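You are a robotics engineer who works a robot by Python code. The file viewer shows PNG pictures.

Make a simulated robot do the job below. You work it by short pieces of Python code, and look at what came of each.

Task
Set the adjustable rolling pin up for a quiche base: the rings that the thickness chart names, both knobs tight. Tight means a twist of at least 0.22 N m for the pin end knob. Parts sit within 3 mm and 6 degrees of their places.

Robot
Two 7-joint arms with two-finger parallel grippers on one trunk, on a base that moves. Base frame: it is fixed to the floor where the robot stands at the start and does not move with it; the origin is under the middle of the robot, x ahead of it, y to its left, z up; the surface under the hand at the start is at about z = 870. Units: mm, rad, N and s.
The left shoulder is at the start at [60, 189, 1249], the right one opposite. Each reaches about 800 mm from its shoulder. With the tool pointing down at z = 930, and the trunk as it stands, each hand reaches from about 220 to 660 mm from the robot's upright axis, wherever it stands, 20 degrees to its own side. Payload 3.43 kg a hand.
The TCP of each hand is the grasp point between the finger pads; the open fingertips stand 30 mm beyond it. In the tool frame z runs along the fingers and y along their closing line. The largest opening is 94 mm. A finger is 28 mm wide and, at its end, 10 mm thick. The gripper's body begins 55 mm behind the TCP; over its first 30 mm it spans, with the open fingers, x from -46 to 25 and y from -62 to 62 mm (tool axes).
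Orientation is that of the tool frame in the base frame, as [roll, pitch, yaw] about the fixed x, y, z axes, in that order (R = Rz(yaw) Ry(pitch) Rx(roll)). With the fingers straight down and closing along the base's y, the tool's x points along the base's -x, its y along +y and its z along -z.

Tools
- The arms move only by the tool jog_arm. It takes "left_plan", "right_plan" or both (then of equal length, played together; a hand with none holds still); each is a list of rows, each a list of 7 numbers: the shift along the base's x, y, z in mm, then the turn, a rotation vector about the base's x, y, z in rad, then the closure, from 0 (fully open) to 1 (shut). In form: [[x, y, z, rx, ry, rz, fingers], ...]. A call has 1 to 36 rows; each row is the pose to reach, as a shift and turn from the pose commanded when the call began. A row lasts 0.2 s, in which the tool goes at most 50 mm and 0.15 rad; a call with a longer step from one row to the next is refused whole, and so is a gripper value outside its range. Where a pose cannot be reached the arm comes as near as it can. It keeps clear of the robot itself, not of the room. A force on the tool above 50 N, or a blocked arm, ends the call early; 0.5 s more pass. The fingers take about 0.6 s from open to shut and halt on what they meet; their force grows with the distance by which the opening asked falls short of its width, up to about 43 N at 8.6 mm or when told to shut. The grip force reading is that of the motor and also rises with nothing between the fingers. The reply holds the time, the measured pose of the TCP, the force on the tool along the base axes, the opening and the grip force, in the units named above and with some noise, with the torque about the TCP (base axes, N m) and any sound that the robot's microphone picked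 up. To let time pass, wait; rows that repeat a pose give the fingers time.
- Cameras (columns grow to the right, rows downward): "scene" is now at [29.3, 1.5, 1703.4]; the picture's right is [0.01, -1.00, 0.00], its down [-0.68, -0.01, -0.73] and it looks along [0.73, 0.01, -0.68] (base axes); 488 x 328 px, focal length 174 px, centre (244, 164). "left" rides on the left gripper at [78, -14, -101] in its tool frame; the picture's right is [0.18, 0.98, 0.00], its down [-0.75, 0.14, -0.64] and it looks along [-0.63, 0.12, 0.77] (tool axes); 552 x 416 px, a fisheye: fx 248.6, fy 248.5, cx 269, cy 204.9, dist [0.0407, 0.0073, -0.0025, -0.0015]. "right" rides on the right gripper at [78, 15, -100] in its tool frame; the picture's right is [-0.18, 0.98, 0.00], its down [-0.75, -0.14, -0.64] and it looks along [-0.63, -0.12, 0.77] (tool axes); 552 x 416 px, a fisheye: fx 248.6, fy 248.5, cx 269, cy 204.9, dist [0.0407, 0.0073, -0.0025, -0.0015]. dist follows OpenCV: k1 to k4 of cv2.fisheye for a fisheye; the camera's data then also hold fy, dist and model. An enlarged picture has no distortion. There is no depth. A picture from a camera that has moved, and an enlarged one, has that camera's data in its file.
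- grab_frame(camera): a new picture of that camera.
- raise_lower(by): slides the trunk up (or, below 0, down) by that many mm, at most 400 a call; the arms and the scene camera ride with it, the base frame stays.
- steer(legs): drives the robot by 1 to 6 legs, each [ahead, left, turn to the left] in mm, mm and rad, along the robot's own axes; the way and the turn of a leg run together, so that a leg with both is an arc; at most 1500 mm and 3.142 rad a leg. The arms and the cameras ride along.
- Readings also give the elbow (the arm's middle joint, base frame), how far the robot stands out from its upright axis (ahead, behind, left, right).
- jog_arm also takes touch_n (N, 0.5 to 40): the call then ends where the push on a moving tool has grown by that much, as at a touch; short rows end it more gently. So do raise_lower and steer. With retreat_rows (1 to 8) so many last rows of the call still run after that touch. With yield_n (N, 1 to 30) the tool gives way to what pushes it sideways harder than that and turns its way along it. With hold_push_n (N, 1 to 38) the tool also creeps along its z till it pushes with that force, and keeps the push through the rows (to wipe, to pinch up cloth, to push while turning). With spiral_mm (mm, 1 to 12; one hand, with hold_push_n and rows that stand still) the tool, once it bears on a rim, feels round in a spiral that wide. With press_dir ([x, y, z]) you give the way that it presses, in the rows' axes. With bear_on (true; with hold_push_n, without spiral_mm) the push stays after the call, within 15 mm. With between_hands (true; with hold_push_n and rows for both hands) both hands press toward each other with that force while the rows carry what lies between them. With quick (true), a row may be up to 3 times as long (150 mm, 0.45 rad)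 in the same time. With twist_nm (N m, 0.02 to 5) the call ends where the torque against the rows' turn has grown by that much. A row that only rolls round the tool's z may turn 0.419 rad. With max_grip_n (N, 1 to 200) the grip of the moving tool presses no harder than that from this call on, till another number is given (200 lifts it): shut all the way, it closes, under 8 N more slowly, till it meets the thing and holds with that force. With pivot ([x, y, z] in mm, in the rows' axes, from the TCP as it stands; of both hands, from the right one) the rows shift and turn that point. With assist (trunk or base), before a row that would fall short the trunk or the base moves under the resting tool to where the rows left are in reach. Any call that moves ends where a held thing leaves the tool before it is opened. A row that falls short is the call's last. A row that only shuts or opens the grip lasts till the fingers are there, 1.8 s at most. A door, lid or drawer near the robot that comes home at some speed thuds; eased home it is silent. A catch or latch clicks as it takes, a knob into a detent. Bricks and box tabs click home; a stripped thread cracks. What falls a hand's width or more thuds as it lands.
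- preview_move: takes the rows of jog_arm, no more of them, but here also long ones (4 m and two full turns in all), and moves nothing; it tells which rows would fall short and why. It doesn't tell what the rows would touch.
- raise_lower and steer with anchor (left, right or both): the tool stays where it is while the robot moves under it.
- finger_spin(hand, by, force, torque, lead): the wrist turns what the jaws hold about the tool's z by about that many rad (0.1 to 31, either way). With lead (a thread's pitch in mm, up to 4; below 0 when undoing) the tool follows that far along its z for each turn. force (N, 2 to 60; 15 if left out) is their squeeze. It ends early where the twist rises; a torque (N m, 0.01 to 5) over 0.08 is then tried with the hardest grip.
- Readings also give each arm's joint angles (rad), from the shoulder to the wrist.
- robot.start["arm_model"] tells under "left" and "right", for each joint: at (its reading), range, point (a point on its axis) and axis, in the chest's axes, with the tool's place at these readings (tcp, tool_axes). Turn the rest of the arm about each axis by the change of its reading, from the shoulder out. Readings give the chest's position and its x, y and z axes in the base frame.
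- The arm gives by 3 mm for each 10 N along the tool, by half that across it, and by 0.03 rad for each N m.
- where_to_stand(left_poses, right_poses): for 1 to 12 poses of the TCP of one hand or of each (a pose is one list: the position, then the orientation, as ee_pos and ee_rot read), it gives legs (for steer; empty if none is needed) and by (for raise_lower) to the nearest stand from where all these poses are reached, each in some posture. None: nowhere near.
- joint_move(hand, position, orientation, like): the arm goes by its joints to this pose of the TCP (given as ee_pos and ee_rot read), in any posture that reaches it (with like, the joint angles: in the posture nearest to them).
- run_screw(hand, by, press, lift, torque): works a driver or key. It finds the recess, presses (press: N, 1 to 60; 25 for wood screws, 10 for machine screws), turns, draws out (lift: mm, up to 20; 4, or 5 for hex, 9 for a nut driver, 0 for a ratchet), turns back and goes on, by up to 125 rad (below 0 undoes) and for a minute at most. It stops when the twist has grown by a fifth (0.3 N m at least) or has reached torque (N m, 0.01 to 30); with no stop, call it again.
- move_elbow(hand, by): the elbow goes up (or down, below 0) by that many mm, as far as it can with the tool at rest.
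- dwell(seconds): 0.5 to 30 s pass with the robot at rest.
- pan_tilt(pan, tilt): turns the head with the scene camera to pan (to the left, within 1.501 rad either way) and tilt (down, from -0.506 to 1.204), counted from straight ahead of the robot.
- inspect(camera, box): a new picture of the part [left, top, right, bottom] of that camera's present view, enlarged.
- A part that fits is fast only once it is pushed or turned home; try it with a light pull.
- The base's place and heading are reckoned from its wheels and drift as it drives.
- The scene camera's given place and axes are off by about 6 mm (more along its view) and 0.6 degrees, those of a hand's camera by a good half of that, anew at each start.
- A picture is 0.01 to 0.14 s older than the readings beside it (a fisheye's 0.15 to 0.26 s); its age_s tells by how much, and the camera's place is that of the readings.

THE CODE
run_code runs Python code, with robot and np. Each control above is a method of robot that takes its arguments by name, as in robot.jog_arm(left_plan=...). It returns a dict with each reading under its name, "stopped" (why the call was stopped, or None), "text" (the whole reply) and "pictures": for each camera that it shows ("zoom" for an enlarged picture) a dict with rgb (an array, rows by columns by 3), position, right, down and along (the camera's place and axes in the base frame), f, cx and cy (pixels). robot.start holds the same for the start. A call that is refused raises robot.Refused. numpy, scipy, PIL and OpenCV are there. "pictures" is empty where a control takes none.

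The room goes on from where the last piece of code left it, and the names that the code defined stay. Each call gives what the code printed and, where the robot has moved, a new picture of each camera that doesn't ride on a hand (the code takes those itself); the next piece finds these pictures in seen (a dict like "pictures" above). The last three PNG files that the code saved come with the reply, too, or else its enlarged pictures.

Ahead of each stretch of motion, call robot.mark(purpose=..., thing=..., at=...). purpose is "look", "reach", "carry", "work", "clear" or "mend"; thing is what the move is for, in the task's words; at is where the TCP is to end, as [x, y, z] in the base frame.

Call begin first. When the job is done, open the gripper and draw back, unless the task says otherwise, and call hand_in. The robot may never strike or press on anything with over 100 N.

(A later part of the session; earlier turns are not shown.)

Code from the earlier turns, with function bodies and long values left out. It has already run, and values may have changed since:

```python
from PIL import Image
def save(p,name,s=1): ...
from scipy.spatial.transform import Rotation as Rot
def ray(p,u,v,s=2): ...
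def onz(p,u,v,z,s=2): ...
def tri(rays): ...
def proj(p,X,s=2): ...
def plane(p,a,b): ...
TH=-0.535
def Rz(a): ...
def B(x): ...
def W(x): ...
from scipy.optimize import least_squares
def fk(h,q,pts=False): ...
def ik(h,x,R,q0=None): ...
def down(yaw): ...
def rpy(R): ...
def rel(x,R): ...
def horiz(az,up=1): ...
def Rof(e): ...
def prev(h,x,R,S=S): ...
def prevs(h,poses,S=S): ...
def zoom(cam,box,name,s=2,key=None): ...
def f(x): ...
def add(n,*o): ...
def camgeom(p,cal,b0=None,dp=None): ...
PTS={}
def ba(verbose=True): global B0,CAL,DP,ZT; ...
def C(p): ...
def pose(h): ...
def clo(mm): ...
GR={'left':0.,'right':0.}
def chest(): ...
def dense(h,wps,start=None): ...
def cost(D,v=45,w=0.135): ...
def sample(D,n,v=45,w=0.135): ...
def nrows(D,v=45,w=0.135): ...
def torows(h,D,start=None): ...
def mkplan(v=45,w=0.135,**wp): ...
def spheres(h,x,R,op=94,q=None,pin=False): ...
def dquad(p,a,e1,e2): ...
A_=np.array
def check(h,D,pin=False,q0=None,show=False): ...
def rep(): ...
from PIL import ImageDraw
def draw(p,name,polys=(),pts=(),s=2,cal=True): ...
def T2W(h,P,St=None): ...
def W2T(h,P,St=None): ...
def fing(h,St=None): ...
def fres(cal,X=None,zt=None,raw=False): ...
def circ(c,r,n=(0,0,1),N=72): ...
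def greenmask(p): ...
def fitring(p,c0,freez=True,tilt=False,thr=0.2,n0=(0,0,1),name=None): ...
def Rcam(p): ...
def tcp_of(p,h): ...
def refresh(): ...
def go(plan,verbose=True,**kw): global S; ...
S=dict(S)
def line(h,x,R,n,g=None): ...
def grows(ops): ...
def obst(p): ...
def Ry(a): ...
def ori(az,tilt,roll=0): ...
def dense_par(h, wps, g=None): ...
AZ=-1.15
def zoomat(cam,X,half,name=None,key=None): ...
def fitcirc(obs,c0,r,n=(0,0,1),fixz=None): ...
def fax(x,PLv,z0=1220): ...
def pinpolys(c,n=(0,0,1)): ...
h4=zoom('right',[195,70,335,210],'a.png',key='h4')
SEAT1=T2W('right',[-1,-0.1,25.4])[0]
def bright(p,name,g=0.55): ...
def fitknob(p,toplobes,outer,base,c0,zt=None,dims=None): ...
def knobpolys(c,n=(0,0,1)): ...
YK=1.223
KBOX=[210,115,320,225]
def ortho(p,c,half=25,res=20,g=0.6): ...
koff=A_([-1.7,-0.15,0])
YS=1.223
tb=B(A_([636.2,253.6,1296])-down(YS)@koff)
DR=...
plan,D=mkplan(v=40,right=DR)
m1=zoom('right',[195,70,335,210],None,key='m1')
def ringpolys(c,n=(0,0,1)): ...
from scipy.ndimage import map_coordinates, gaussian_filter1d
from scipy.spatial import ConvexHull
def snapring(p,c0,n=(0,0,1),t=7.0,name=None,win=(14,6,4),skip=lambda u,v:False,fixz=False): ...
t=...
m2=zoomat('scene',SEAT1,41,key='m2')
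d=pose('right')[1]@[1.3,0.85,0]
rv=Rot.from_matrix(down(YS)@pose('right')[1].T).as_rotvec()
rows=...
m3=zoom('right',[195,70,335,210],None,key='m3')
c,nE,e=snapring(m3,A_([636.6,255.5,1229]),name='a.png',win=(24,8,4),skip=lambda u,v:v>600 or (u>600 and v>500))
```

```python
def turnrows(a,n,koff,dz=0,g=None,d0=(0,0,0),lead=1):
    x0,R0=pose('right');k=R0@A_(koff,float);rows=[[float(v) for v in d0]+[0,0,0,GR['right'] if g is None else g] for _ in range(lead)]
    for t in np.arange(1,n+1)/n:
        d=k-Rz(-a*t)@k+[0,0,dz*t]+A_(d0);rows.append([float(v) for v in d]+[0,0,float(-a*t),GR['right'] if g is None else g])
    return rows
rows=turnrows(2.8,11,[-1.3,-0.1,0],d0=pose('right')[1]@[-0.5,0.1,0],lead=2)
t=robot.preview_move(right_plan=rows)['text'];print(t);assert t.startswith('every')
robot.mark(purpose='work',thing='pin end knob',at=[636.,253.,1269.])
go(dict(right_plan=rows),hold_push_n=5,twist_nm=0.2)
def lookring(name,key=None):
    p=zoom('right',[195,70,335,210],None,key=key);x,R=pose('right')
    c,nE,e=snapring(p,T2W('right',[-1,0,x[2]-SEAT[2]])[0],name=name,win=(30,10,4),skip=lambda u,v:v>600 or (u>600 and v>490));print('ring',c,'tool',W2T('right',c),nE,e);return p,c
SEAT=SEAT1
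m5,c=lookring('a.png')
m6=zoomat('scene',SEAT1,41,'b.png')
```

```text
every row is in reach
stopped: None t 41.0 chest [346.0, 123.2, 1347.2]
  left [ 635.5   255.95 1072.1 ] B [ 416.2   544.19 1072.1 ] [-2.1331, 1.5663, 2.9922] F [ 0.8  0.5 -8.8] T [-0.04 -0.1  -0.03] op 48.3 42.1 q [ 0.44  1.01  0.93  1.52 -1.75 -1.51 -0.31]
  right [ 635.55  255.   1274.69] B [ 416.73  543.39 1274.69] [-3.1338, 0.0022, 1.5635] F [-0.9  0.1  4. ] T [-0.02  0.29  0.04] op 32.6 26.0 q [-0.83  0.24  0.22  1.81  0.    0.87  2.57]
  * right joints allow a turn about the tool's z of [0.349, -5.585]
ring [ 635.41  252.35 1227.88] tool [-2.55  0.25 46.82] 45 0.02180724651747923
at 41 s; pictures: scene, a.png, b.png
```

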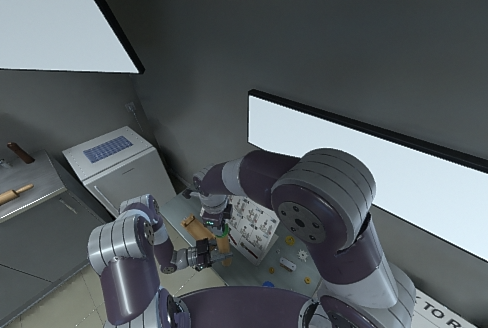

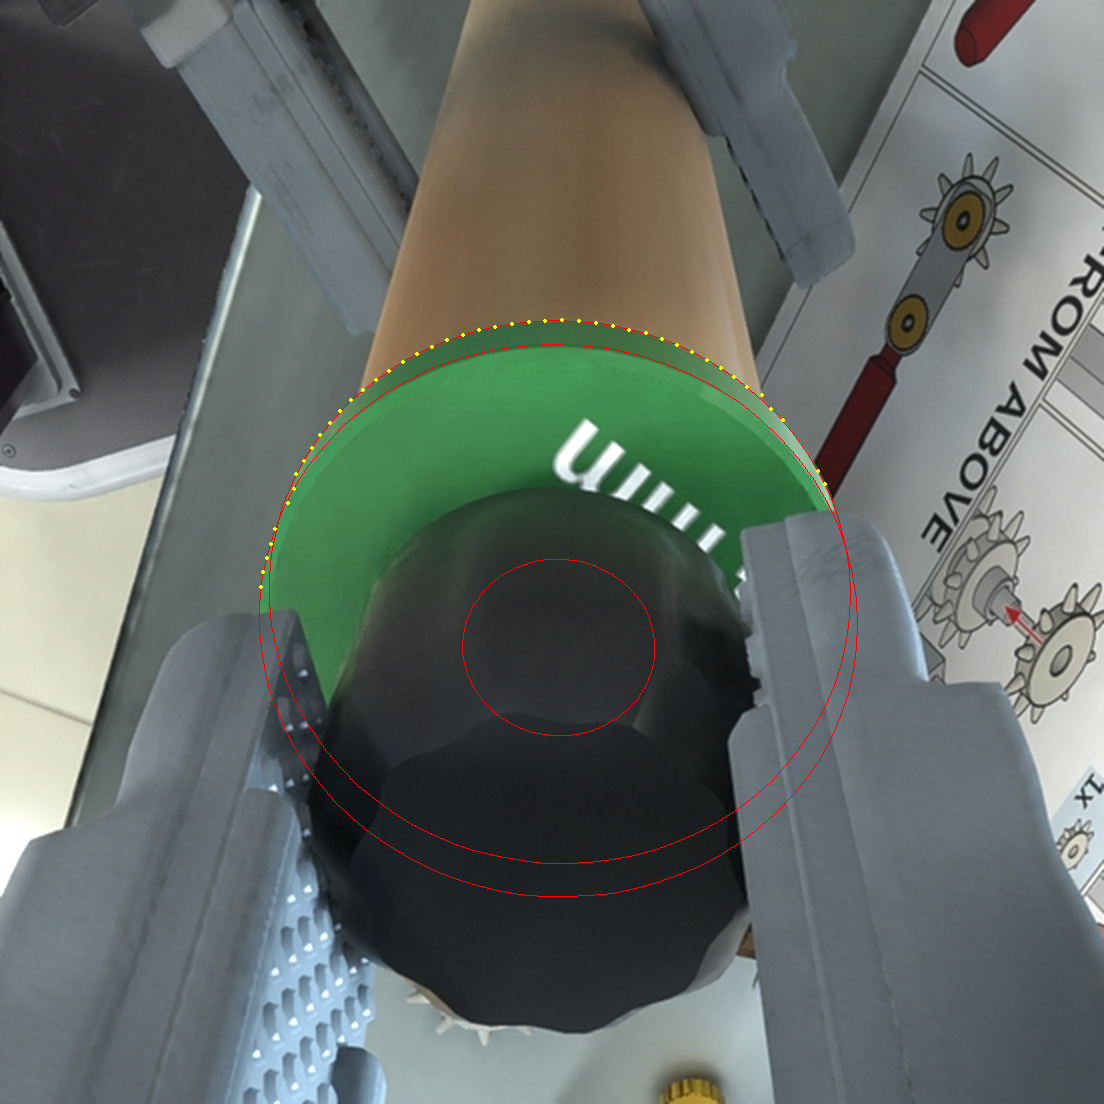

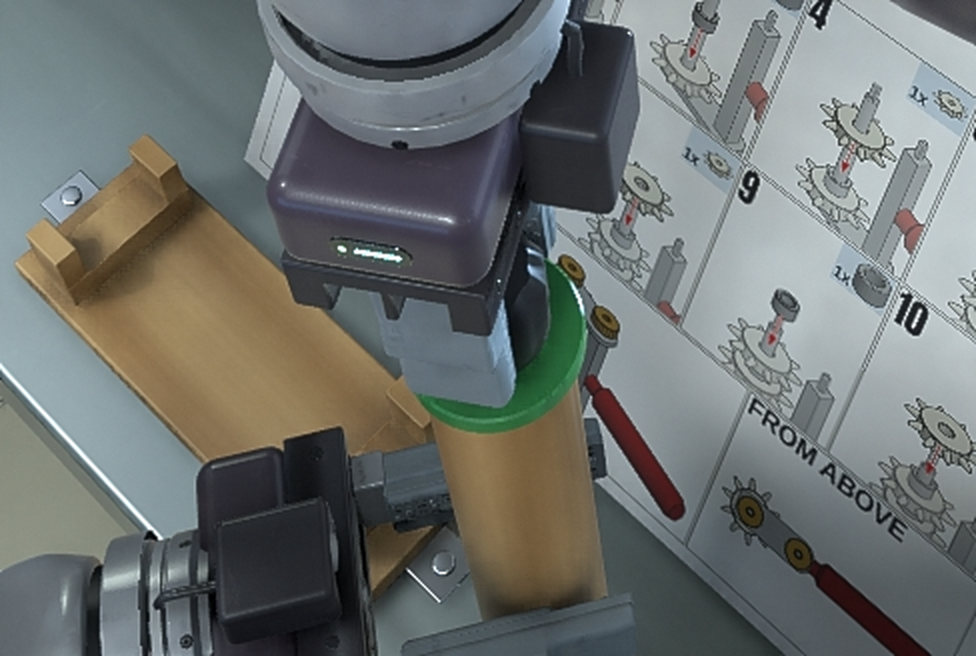

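```python
d=pose('right')[1]@[-1.7,0.3,0]+[0,0,1.0]
rows=[[0,0,0.5,0,0,0,clo(45)]]*2+[[float(v) for v in d*min(1,(i+1)/3)]+[0,0,float(2.8*(i+1)/7),clo(45)] for i in range(7)]
t=robot.preview_move(right_plan=rows)['text'];assert t.startswith('every'),t
go(dict(right_plan=rows))
m7,c=lookring('a.png')
m8=zoom('right',KBOX,None,key='m8');draw(bright(m8,None),'b.png',knobpolys(c+[0,0,6.1]))
```

```text
stopped: None t 43.5 chest [346.0, 123.1, 1347.2]
  left [ 635.81  256.45 1073.37] B [ 416.22  544.78 1073.37] [-2.3087, 1.5627, 2.8174] F [-0.2 -0.5 -4.3] T [-0.04  0.02 -0.02] op 47.9 42.1 q [ 0.44  1.    0.93  1.52 -1.75 -1.5  -0.31]
  right [ 637.28  251.67 1273.49] B [ 419.92  541.41 1273.49] [3.1395, 0.0028, -1.9172] F [-0.8  0.1  0.6] T [ 0.01  0.03 -0.03] op 44.5 0.1 q [-0.82  0.22  0.25  1.81  0.    0.86 -0.24]
  * right joints allow a turn about the tool's z of [3.142, -2.793]
ring [ 637.46  253.59 1227.32] tool [-1.74  0.39 46.18] 48 0.027093653961676623
at 43 s; pictures: scene, a.png, b.png
```

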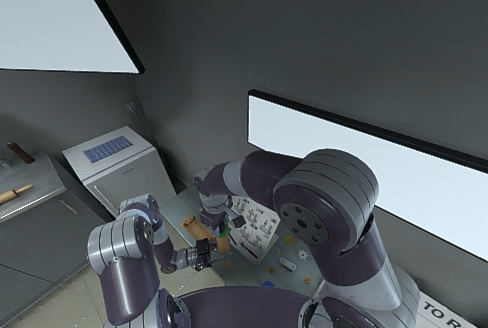

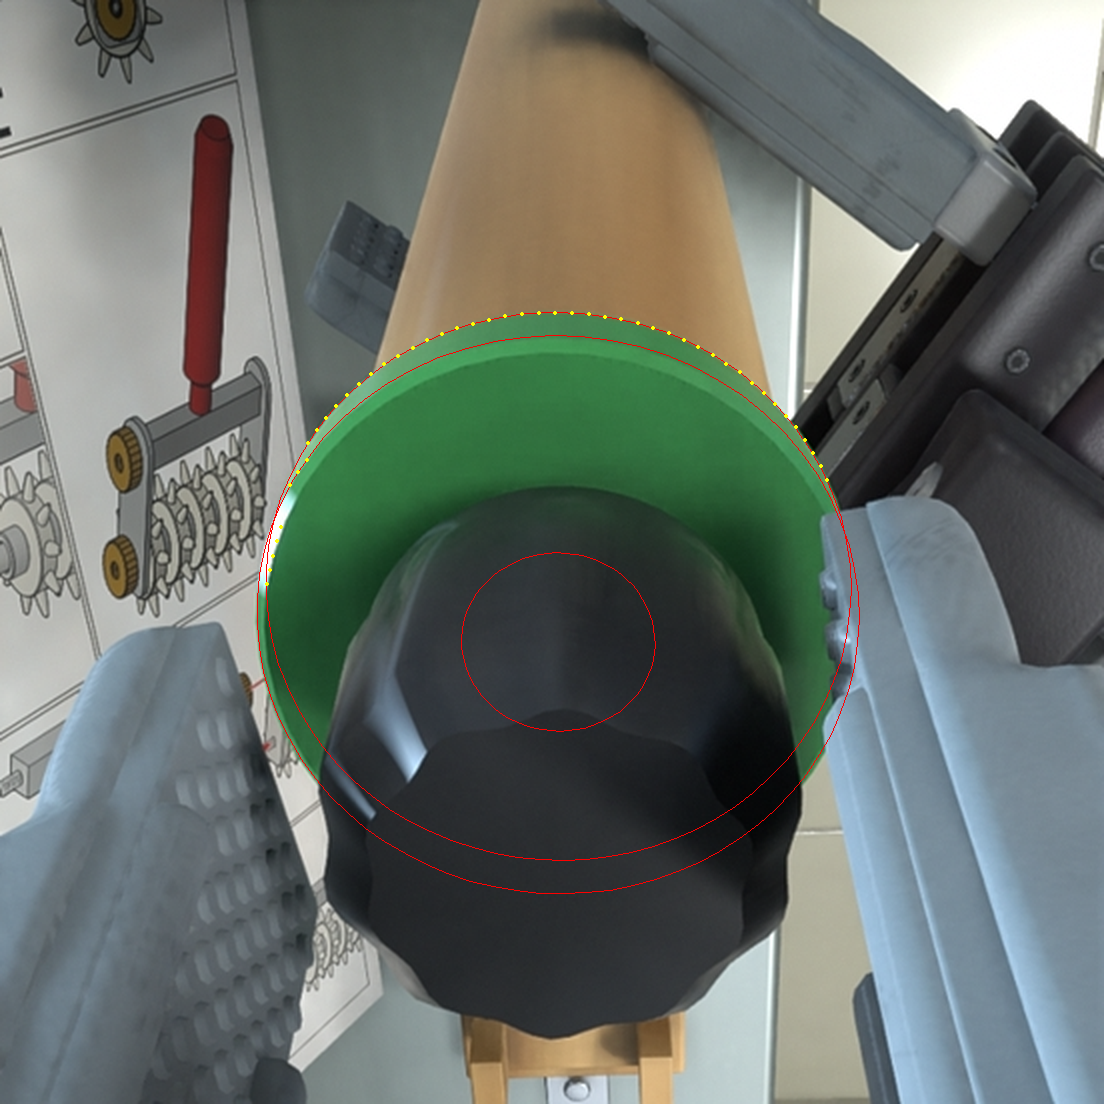

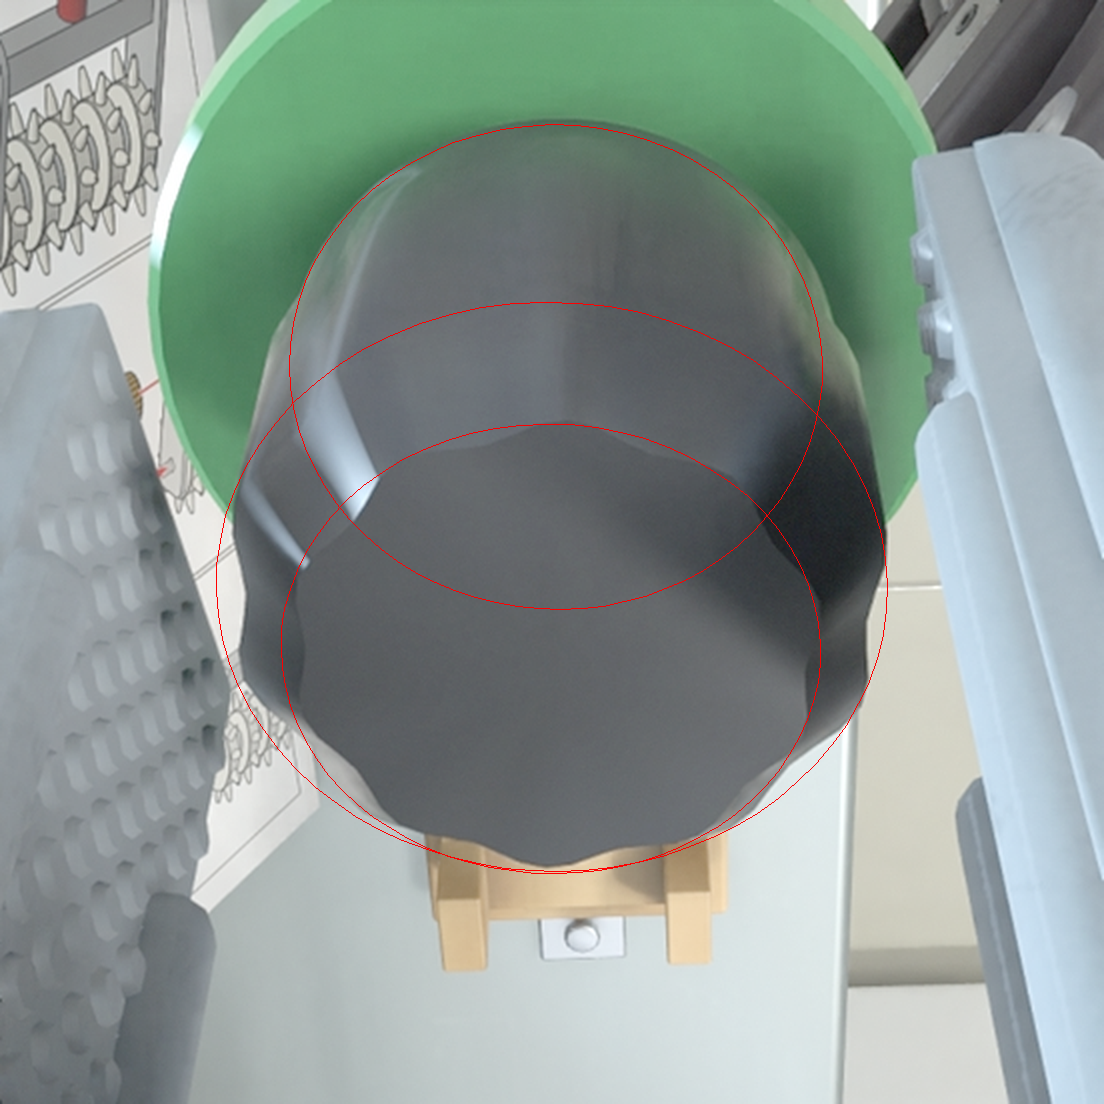

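```python
def spin(**kw):
    global S
    S=dict(robot.finger_spin(hand='right',**kw));refresh();GR['right']=clo(S['right_opening']);rep()
spin(by=12.5,force=15,torque=0.35,lead=1.25)
m7,c=lookring('a.png')
m8=zoom('right',KBOX,None);draw(bright(m8,None),'b.png',knobpolys(c+[0,0,3.5]))
```

```text
stopped: None t 78.8 chest [345.9, 123.2, 1347.2]
  left [ 635.32  256.68 1073.59] B [ 415.68  544.72 1073.59] [-2.2859, 1.5629, 2.8404] F [-0.7 -0.1 -5.4] T [ 0.03 -0.03 -0.01] op 47.9 42.0 q [ 0.44  1.    0.93  1.53 -1.75 -1.5  -0.31]
  right [ 634.85  252.62 1271.75] B [ 417.34  541.   1271.75] [-3.1371, -0.0015, -1.861] F [-0.8  0.   0.1] T [ 0.02  0.   -0.01] op 53.5 0.0 q [-0.83  0.15  0.37  1.74 -0.    0.88 -0.28]
  * left_mean force [0.04, -0.24, -4.03]
  * right_mean force [0.43, 0.04, -0.6]
  * fingers rolled 12.497
  * strokes 6
ring [ 635.91  253.79 1228.03] tool [-1.49 -0.49 43.72] 42 0.018313254044814542
at 79 s; pictures: scene, a.png, b.png
```

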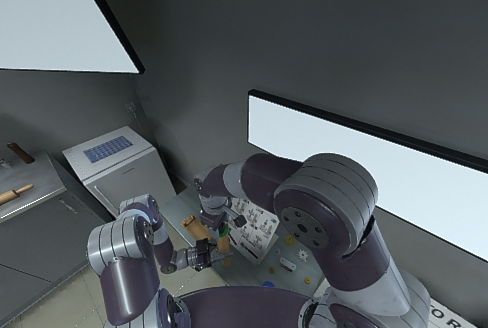

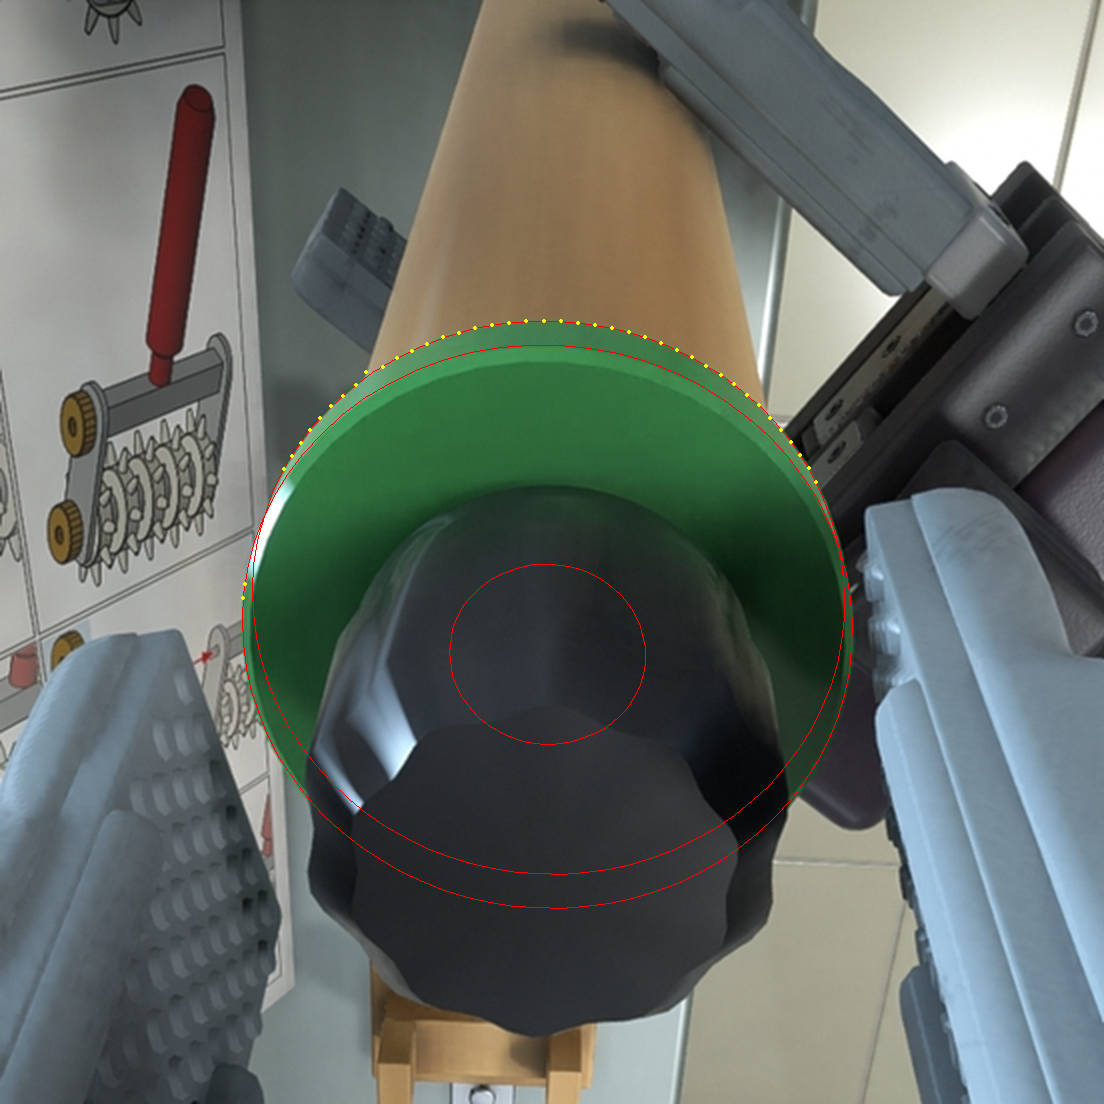

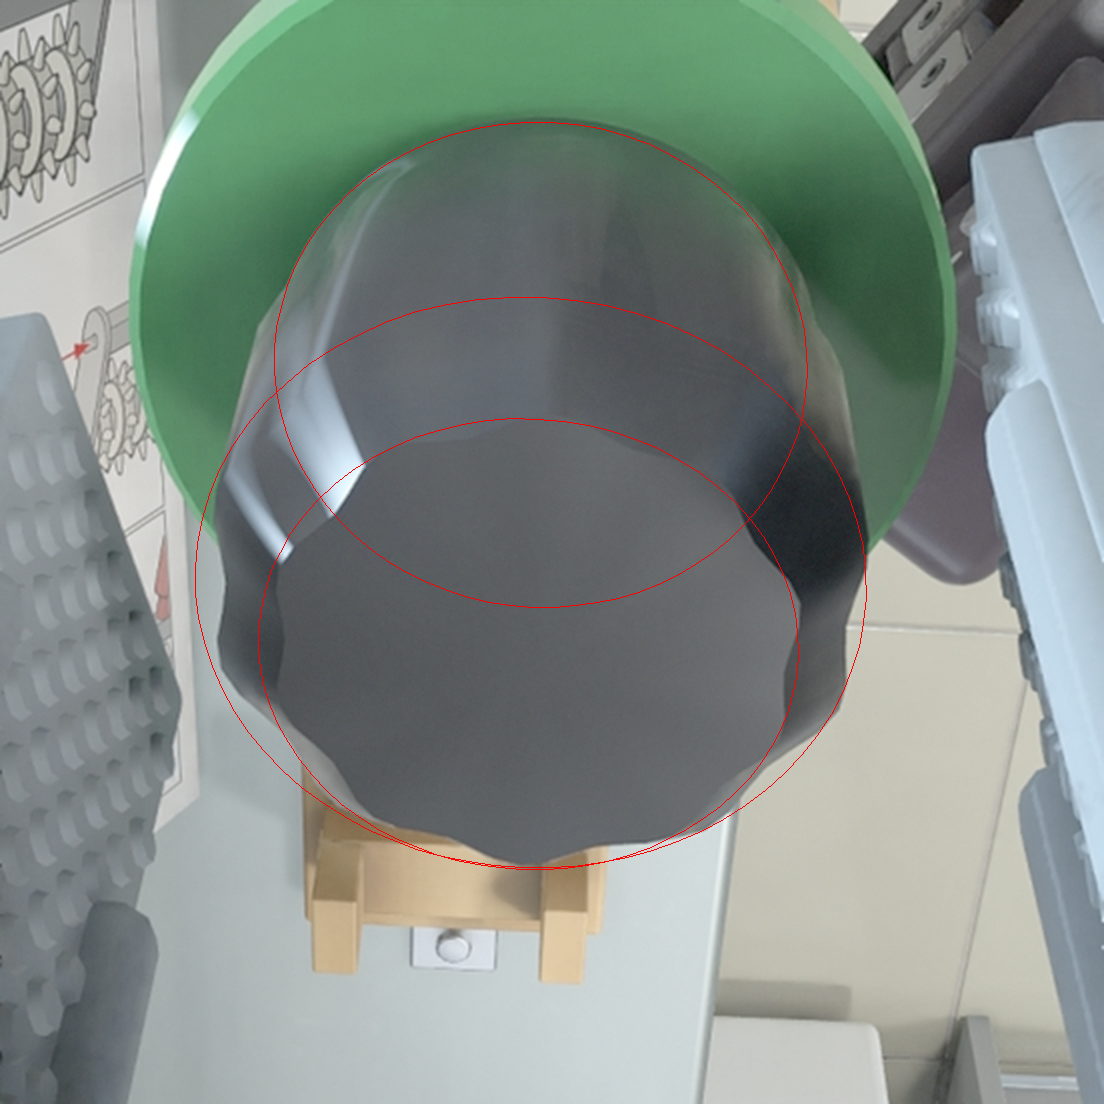

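```python
def back(a,op=46,d=(0,0,0),release=False,close=30):
    n=int(np.ceil(a/0.41));d=A_(d,float)
    rows=([[0,0,0,0,0,0,clo(op)]]*2 if release else [])+[[float(v) for v in d*min(1,(i+1)/3)]+[0,0,float(a*(i+1)/n),clo(op)] for i in range(n)]
    if close: rows+=[rows[-1]]+[rows[-1][:6]+[clo(close)]]*2
    t=robot.preview_move(right_plan=rows)['text'];assert t.startswith('every'),t
    go(dict(right_plan=rows),verbose=False);assert S['stopped'] is None,S['stopped']
def stroke(a=5.655,tw=0.15):
    rows=turnrows(a,int(np.ceil(a/0.38)),[-0.4,0,0],dz=-1.25*a/2/np.pi,lead=0)
    t=robot.preview_move(right_plan=rows)['text'];assert t.startswith('every'),t
    go(dict(right_plan=rows),twist_nm=tw)
back(2.513,d=pose('right')[1]@[-0.6,-0.3,0.5]);rep();lookring(None)
stroke();lookring('a.png')
if S['stopped'] is None:
    back(5.655,release=True);rep();lookring(None)
    stroke();m7,c=lookring('b.png')
```

```text
stopped: None t 81.5 chest [346.1, 123.1, 1347.2]
  left [ 635.39  256.47 1073.69] B [ 415.85  544.59 1073.69] [-2.4543, 1.5627, 2.672] F [-0.9  0.3 -4. ] T [0.07 0.01 0.02] op 48.3 41.9 q [ 0.44  1.    0.93  1.53 -1.75 -1.5  -0.31]
  right [ 634.81  252.79 1269.64] B [ 417.23  541.12 1269.64] [3.1408, 0.0007, 0.6565] F [ 0.   0.6 -0.2] T [ 0.03 -0.12  0.  ] op 33.8 20.7 q [-0.83  0.16  0.38  1.73 -0.    0.88 -2.8 ]
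  * left_mean force [-0.02, -0.2, -4.33]
  * right_mean force [0.14, 0.11, -0.03]
  * right joints allow a turn about the tool's z of [5.76, -0.175]
ring [ 632.89  251.66 1226.35] tool [-2.19 -0.31 43.3 ] 46 0.018710455148806204
stopped: None t 85.0 chest [346.0, 123.2, 1347.2]
  left [ 634.62  256.92 1073.04] B [ 414.96  544.57 1073.04] [-2.965, 1.5654, 2.1595] F [ 1.  -0.1 -4.4] T [-0.01 -0.11 -0.04] op 48.2 42.2 q [ 0.44  1.    0.93  1.52 -1.75 -1.5  -0.31]
  right [ 633.99  255.5  1270.06] B [ 415.13  543.03 1270.06] [-3.135, 0.0045, 1.2821] F [0.  0.7 0. ] T [0.01 0.27 0.02] op 33.8 20.5 q [-0.83  0.16  0.39  1.72  0.01  0.88  2.85]
  * right joints allow a turn about the tool's z of [0.0, -5.76]
ring [ 632.97  253.55 1228.19] tool [-1.98 -0.13 41.88] 46 0.020396464670652037
stopped: None t 89.8 chest [346.0, 123.1, 1347.2]
  left [ 635.07  256.12 1073.54] B [ 415.75  544.11 1073.54] [-2.1109, 1.5621, 3.0162] F [ 1.1  0.3 -4.6] T [-0.01  0.02 -0.01] op 48.2 42.7 q [ 0.44  1.    0.93  1.52 -1.75 -1.5  -0.31]
  right [ 634.66  254.03 1271.54] B [ 416.46  542.11 1271.54] [3.1381, 0.0075, 0.6542] F [-0.3 -0.3  0.5] T [ 0.02  0.   -0.01] op 33.8 20.8 q [-0.83  0.15  0.39  1.71  0.    0.89 -2.8 ]
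  * left_mean force [-0.1, -0.23, -4.29]
  * right_mean force [-0.09, 0.06, -0.23]
  * right joints allow a turn about the tool's z of [5.76, -0.175]
ring [ 633.22  253.14 1228.51] tool [-1.36 -0.32 43.03] 47 0.018208900696517816
stopped: stopped in row 14 (right hand): the torque grew by the amount asked; the commanded pose is now the measured one t 92.8 chest [346.0, 123.2, 1347.2]
  left [ 634.79  256.18 1072.64] B [ 415.48  544.03 1072.64] [-2.5627, 1.5648, 2.5632] F [-0.8  0.7 -2.9] T [-0.1  -0.06  0.07] op 48.4 42.0 q [ 0.44  1.    0.93  1.52 -1.75 -1.51 -0.31]
  right [ 635.49  253.16 1269.68] B [ 417.61  541.79 1269.68] [-3.1377, 0.0016, 2.4949] F [ 0.7 -0.6  0.5] T [ 0.03 -0.05 -0.14] op 33.1 15.7 q [-0.83  0.15  0.4   1.71 -0.    0.88  1.64]
  * right joints allow a turn about the tool's z of [1.222, -4.538]
  * stopped in row 14 (right hand) the torque grew by the amount asked; the commanded pose is now the measured one
ring [ 636.15  252.23 1227.81] tool [-1.02 -0.19 41.88] 46 0.018751023687952895
at 93 s; pictures: scene, a.png, b.png
```

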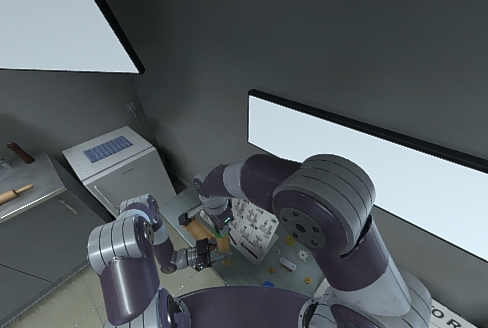

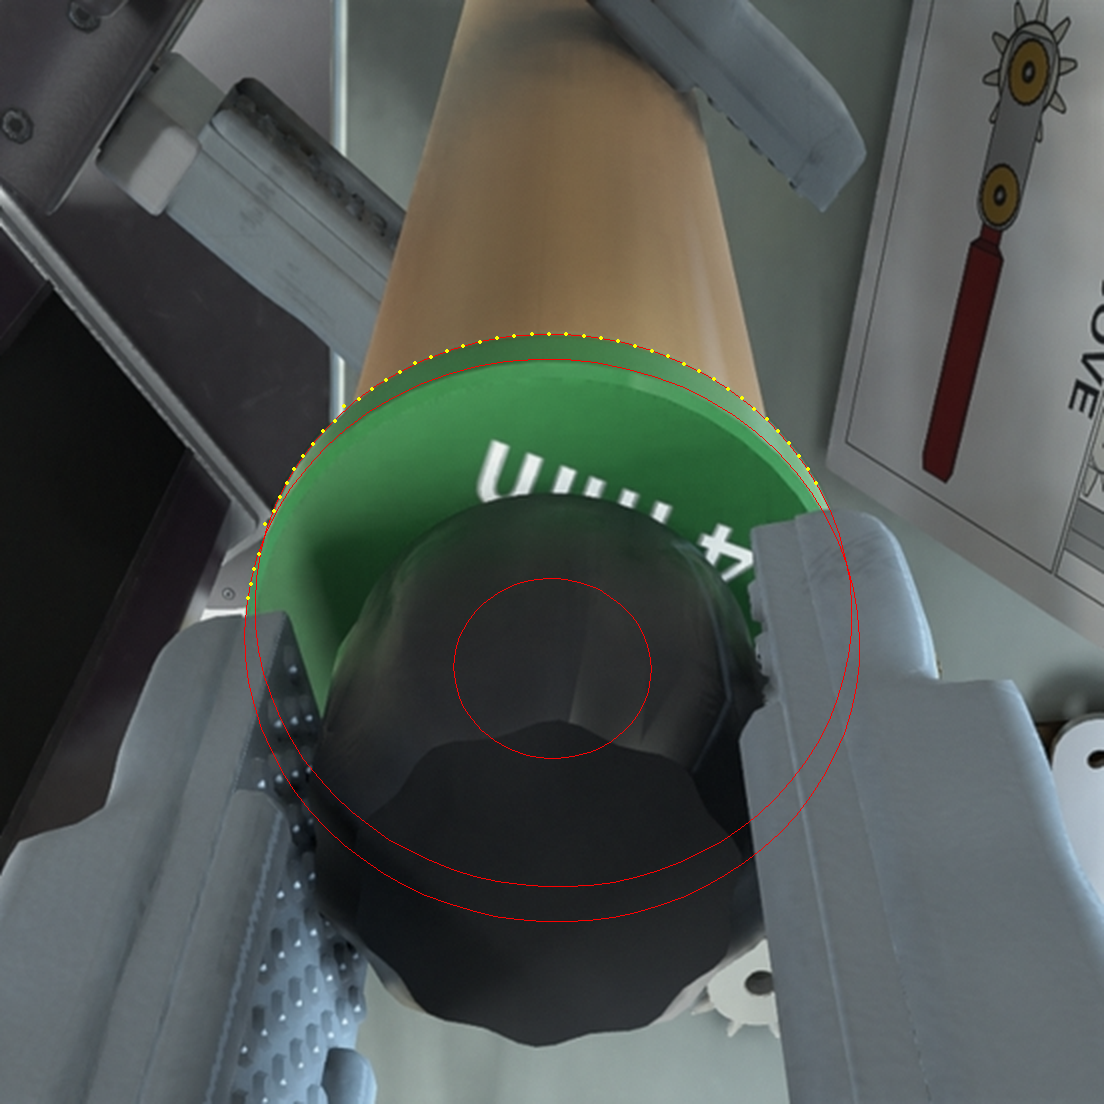

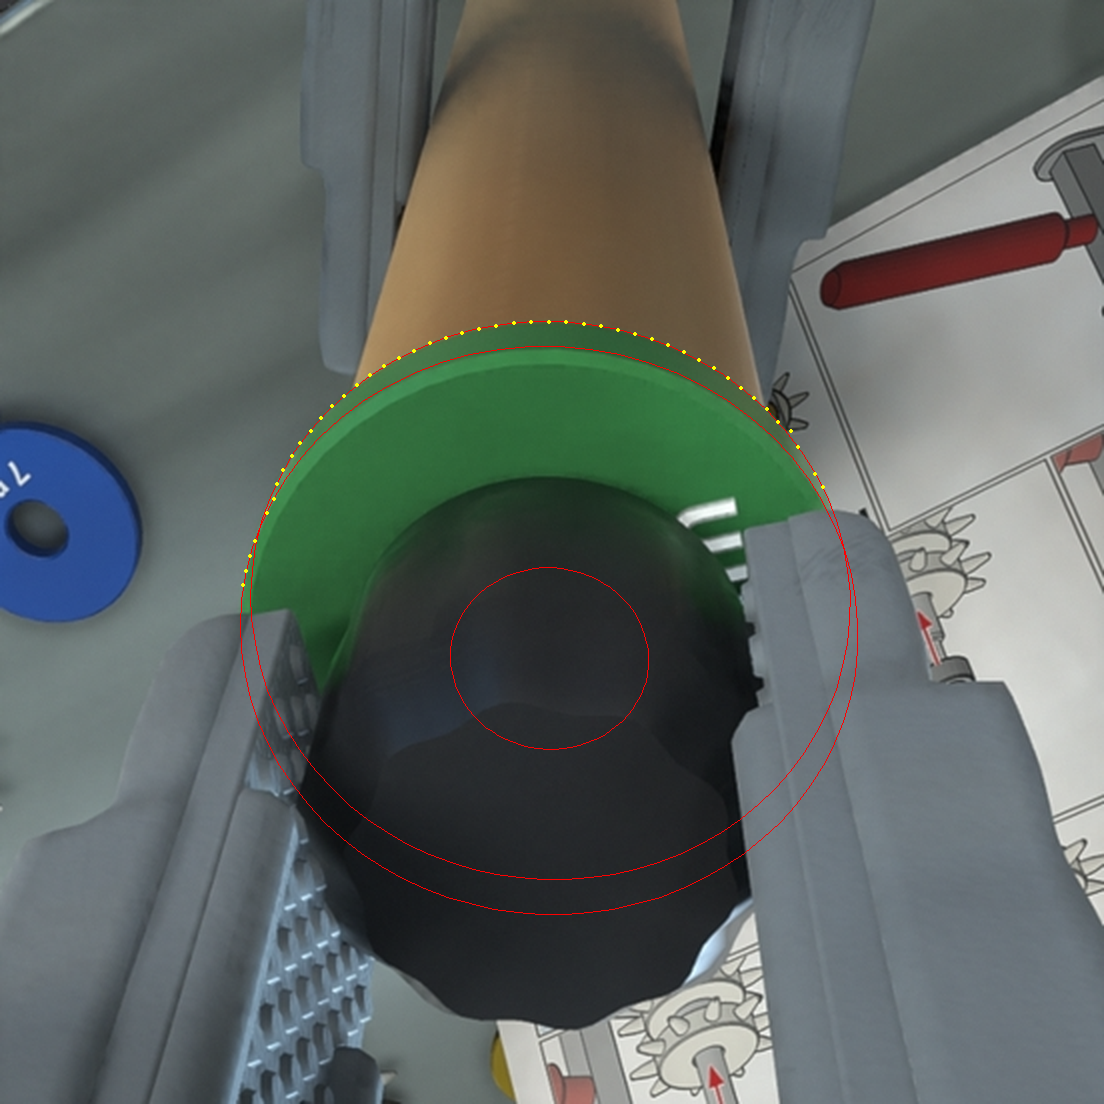

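```python
def tighten(target=0.35,step=0.02,n=30):
    t0=S['right_torque'][2]
    rows=[[0,0,0,0,0,-step*(i+1),1.0] for i in range(n)]
    go(dict(right_plan=rows),twist_nm=float(max(0.1,target-t0)))
go(dict(right_plan=[[0,0,0,0,0,-0.008,clo(20)]]*3))
y0=S['right_joint angles'][6]
tighten();print('turned',S['right_joint angles'][6]-y0)
m7,c=lookring('a.png')
```

```text
stopped: None t 93.5 chest [346.0, 123.2, 1347.2]
  left [ 635.21  255.46 1073.12] B [ 416.21  543.62 1073.12] [-2.5675, 1.5667, 2.5508] F [-0.9  0.1 -4.2] T [-0.14 -0.19 -0.09] op 48.4 41.8 q [ 0.44  1.01  0.93  1.52 -1.76 -1.51 -0.31]
  right [ 635.59  254.48 1269.81] B [ 417.03  542.97 1269.81] [-3.1396, 0.0035, 2.4871] F [ 1.6 -0.6 -0.1] T [ 0.04 -0.04  0.03] op 32.4 41.1 q [-0.83  0.15  0.4   1.72 -0.01  0.88  1.66]
  * left_mean force [-1.64, 0.38, -3.29]
  * right_mean force [0.78, -0.53, 0.0]
  * right joints allow a turn about the tool's z of [1.222, -4.538]
stopped: stopped in row 11 (right hand): the torque grew by the amount asked; the commanded pose is now the measured one t 98.4 chest [345.9, 123.2, 1347.2]
  left [ 635.31  256.03 1072.53] B [ 416.    544.16 1072.53] [-2.4069, 1.5606, 2.7212] F [-1.4  0.8 -4.3] T [-0.1  -0.26  0.  ] op 48.4 42.2 q [ 0.44  1.    0.94  1.53 -1.75 -1.5  -0.31]
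  right [ 635.04  252.46 1269.72] B [ 417.59  540.95 1269.72] [-3.1324, 0.001, 2.3028] F [ 0.9 -0.4 -0.2] T [-0.03 -0.03  0.02] op 32.5 41.3 q [-0.83  0.15  0.4   1.71  0.    0.89  1.83]
  * right joints allow a turn about the tool's z of [1.047, -4.712]
  * stopped in row 11 (right hand) the torque grew by the amount asked; the commanded pose is now the measured one
turned 0.17700000000000005
ring [ 635.37  251.34 1227.92] tool [-1.01 -0.11 41.8 ] 47 0.012382078307023647
at 98 s; pictures: scene, a.png
```

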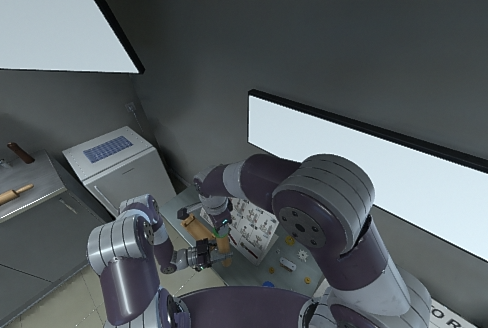

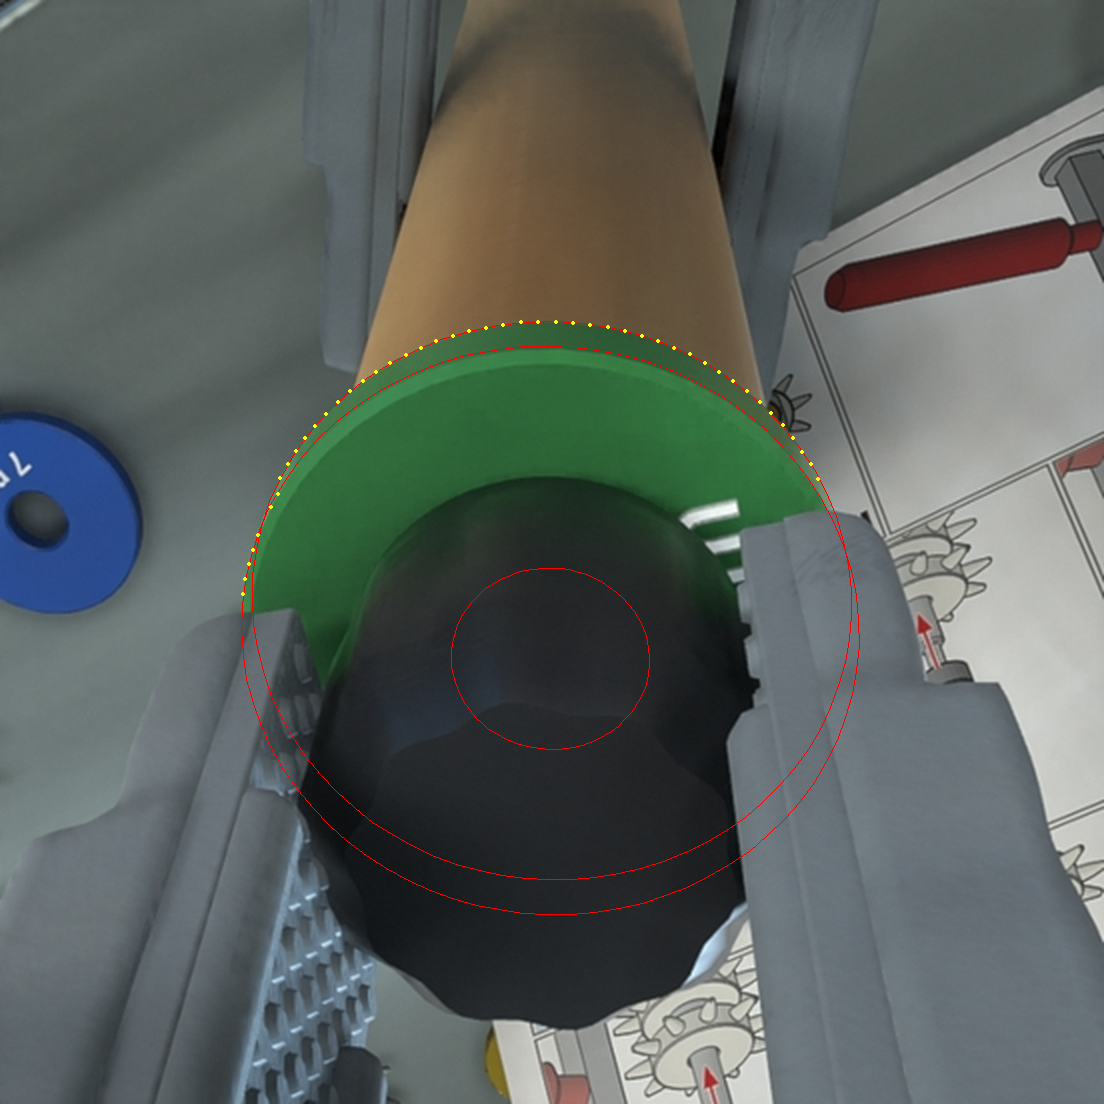

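```python
print(proj(C(m7),PTS['blue']),m7['age_s'])
go(dict(right_plan=[[0,0,0,0,0,-a,1.0] for a in (0.01,0.02,0.03,0.03,0.03)]),twist_nm=0.5)
```

```text
[[ 42.88 508.3 ]] 0.212
stopped: None t 100.5 chest [346.0, 123.2, 1347.2]
  left [ 635.13  255.58 1072.39] B [ 416.08  543.68 1072.39] [-2.5248, 1.5608, 2.5962] F [-0.7 -1.3 -3.6] T [-0.08 -0.08 -0.2 ] op 48.4 42.0 q [ 0.44  1.    0.93  1.52 -1.76 -1.5  -0.31]
  right [ 634.7   252.03 1268.62] B [ 417.52  540.41 1268.62] [-3.134, -0.0012, 2.2752] F [ 1.4 -0.2 -0.2] T [0.11 0.   0.17] op 32.5 41.0 q [-0.82  0.15  0.4   1.72  0.    0.88  1.85]
  * left_mean force [0.11, -0.87, -4.54]
  * right_mean force [0.07, 0.75, 0.53]
  * right joints allow a turn about the tool's z of [1.047, -4.887]
at 101 s; pictures: scene
```

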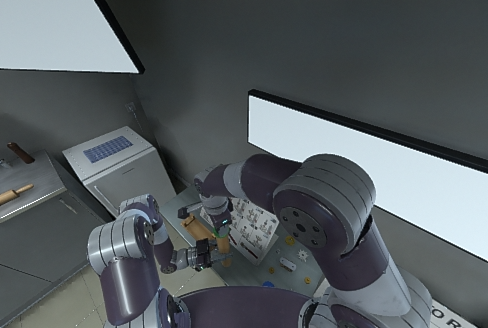

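```python
go(dict(right_plan=[[0,0,0,0,0,-a,1.0] for a in (0.015,0.03,0.04,0.04,0.04)]),twist_nm=0.35)
m9,c=lookring('a.png')
```

```text
stopped: None t 102.0 chest [346.0, 123.2, 1347.2]
  left [ 635.08  255.77 1072.4 ] B [ 415.94  543.82 1072.4 ] [-2.2777, 1.5617, 2.8414] F [-0.6  0.3 -3.9] T [-0.13 -0.05 -0.4 ] op 48.4 42.1 q [ 0.44  1.    0.93  1.52 -1.76 -1.5  -0.3 ]
  right [ 636.49  252.51 1269.23] B [ 418.81  541.74 1269.23] [-3.1312, 0.0021, 2.2438] F [-0.2 -0.5 -0.6] T [0.11 0.09 0.44] op 32.5 41.2 q [-0.83  0.15  0.4   1.71  0.    0.89  1.89]
  * left_mean force [-0.29, 0.15, -4.37]
  * right_mean force [0.18, -0.31, 0.25]
  * right joints allow a turn about the tool's z of [1.047, -4.887]
ring [ 636.72  251.38 1227.54] tool [-0.94 -0.1  41.69] 47 0.016799040649882357
at 102 s; pictures: scene, a.png
```

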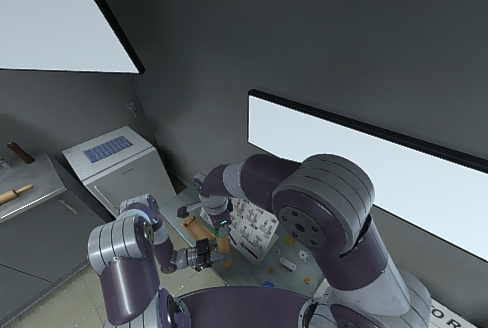

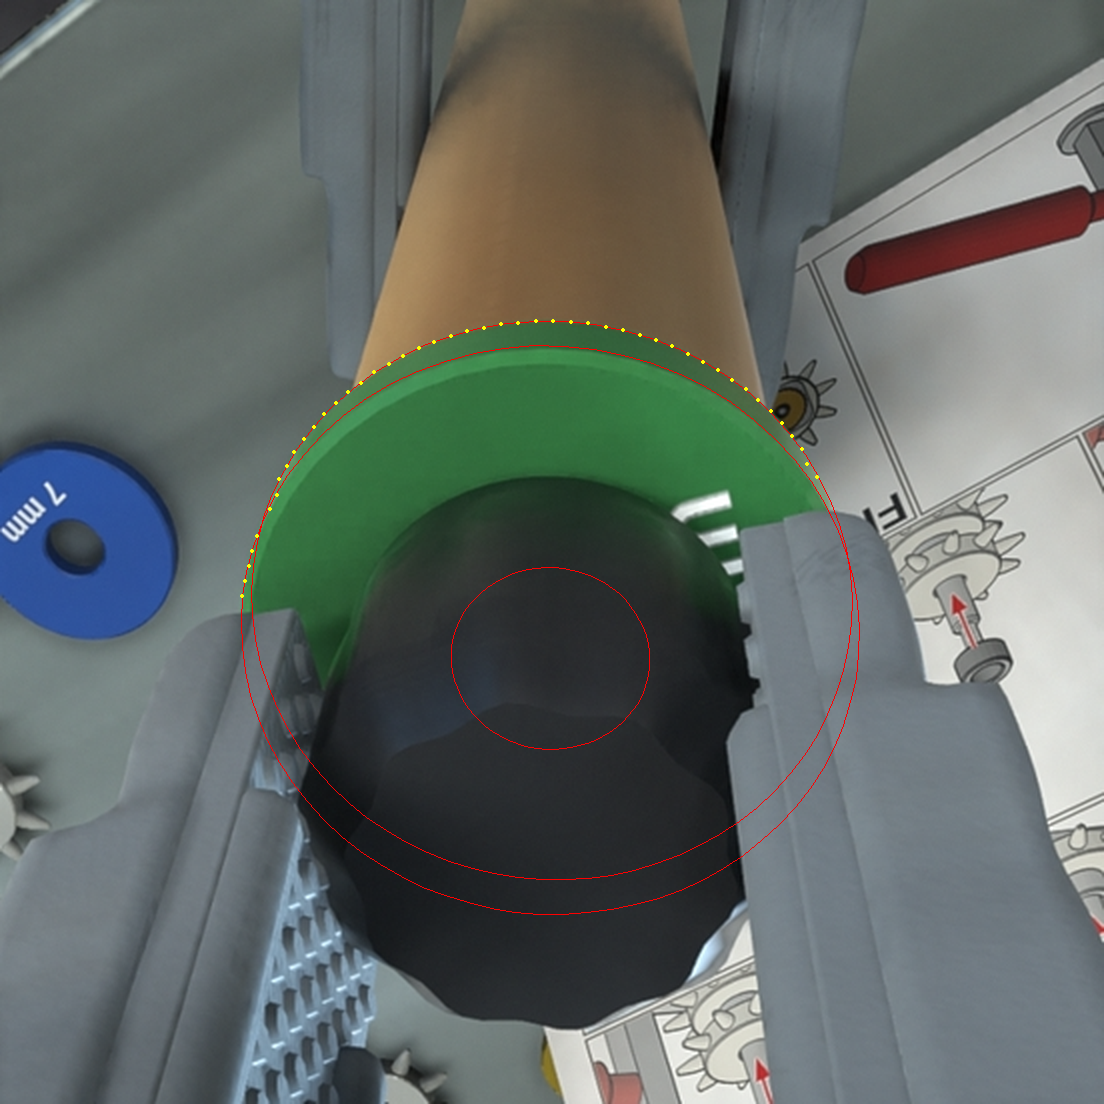

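```python
BOTH=False
def spheres(h,x,R,op=94,q=None,pin=False):
    sy=15 if h=='right' else -15
    L=[('finger',[0,s*(op/2+5),z],12) for s in(1,-1) for z in(18,-5,-30)]+[('body',[-10,y,z],36) for y in(-30,0,30) for z in(-85,-105)]+[('wrist',[0,0,z],42) for z in(-140,-170,-205)]+[('cam',[88,sy,-112],30)]
    if pin: L+=[('pin',[a,0,0],22) for a in np.linspace(-140,140,11)]+[('pin',[-152,0,0],27),('pin',[-172,0,0],21)]+([('pin',[156,0,0],27),('pin',[176,0,0],21)] if BOTH else [('pin',[150,0,0],23)])
    out=[(n,x+R@np.array(p,float),r) for n,p,r in L]
    if q is not None:
        c,Rc=chest();P=fk(h,q,True)[2]@Rc.T+c
        out+=[('fore',P[5]+(P[4]-P[5])*t,52) for t in(.3,.6,1)]+[('elbow',P[3],70)]
    return out
def cross(D):
    best=(1e9,);c,Rc=chest();q={h:A_(S[h+'_joint angles']) for h in GR}
    for i in range(len(D['left'][0])):
        sp={}
        for h in GR:
            P,Q,G=D[h];R=Q[i].as_matrix();q[h],_=ik(h,Rc.T@(P[i]-c),Rc.T@R,q[h]);sp[h]=spheres(h,P[i],R,max(50,94*(1-G[i])),q[h],h=='left')
        m=min((round(float(np.linalg.norm(a[1]-b[1])-a[2]-b[2])),a[0],b[0]) for a in sp['left'] for b in sp['right']);print((i,)+m,end=' ')
    print()
def delay(h,Ds,k,after=0):
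    P,Q,G=Ds;x,R=pose(h)
    return np.vstack([[x]]*k+[P]+[[P[-1]]]*after),Rot.from_matrix([R]*k+list(Q.as_matrix())+[Q[-1].as_matrix()]*after),np.r_[[G[0]]*k,G,[G[-1]]*after]
g1=PTS['g1'];print(B(g1))
ya=S['right_ee_rot'][2]-np.pi
DR=dense_par('right',[[0,0,0,ya,0,0],[419,541,1303,ya,0,0],[480,520,1305,-0.82,0,0],[610,480,1272,-0.68,0,0],[745,462,1185,TH,0,0],[790,470,1065,TH,0,0],[812,479,950,TH,0,0]],g=clo(70))
DL=dense_par('left',[[0,0,0,AZ,np.pi/2,0],[402,545,1098,AZ,np.pi/2,-1.2],[402,545,1100,AZ,np.pi/2,-2.5],[417,545,1072,AZ,np.pi/2,-np.pi]])
nr=nrows(DR,40);nl=nrows(DL,45,0.14);print(nr,nl)
N=2+6+nl
D={'right':delay('right',sample(DR,nr+4,40),2,N-2-nr-4),'left':delay('left',sample(DL,nl,45,0.14),8)}
plan={h+'_plan':torows(h,d) for h,d in D.items()}
check('left',D['left'],pin=True);check('right',D['right']);cross(D)
print(A_([B(p) for p in D['right'][0][:7]]))
print(robot.preview_move(**plan)['text']);print(plan['left_plan'][-2:])
```

```text
[820.09 480.42 875.67]
18 24
left 32 rows {'card1': (55, 'pin', 24), 'card2': (344, 'pin', 12), 'wall': (351, 'pin', 16), 'table': (8, 'pin', 31), 'chest': (6, 'pin', 21)} q end [ 0.44  1.26  0.49  1.82 -1.74 -1.49  2.72]
right 32 rows {'card1': (33, 'cam', 19), 'card2': (220, 'elbow', 23), 'wall': (13, 'wrist', 22)} q end [ 0.07  1.52 -0.13  1.12  0.    0.64  0.64]
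(0, 6, 'pin', 'finger') (1, 6, 'pin', 'finger') (2, 10, 'pin', 'finger') (3, 23, 'pin', 'finger') (4, 35, 'pin', 'finger') (5, 56, 'pin', 'finger') (6, 80, 'pin', 'finger') (7, 105, 'pin', 'finger') (8, 117, 'pin', 'cam') (9, 123, 'pin', 'cam') (10, 135, 'pin', 'cam') (11, 153, 'pin', 'cam') (12, 173, 'pin', 'cam') (13, 193, 'pin', 'cam') (14, 209, 'pin', 'cam') (15, 219, 'pin', 'cam') (16, 225, 'pin', 'cam') (17, 228, 'pin', 'cam') (18, 230, 'pin', 'cam') (19, 233, 'pin', 'cam') (20, 234, 'pin', 'cam') (21, 236, 'pin', 'cam') (22, 237, 'pin', 'cam') (23, 239, 'pin', 'cam') (24, 243, 'pin', 'cam') (25, 248, 'pin', 'cam') (26, 254, 'pin', 'cam') (27, 248, 'pin', 'elbow') (28, 241, 'pin', 'elbow') (29, 237, 'pin', 'elbow') (30, 235, 'pin', 'elbow') (31, 235, 'pin', 'elbow') 
[[ 418.81  541.74 1269.23]
 [ 418.81  541.74 1269.23]
 [ 418.83  541.67 1281.96]
 [ 422.97  539.33 1303.72]
 [ 453.05  528.94 1304.76]
 [ 483.28  518.92 1304.97]
 [ 513.25  508.69 1301.93]]
every row is in reach
[[-0.017748780059378078, 1.3779749913158525, 2.9365035327300575, -1.2383834934582754, 2.8186819876919476, 0.00960387370460152, 1.0], [1.5111182335776903, 0.47188691503890823, -0.4046725575972232, -1.2603048327957993, 2.8701916852044387, 0.009335948843126012, 1.0]]
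at 102 s; pictures: scene
```

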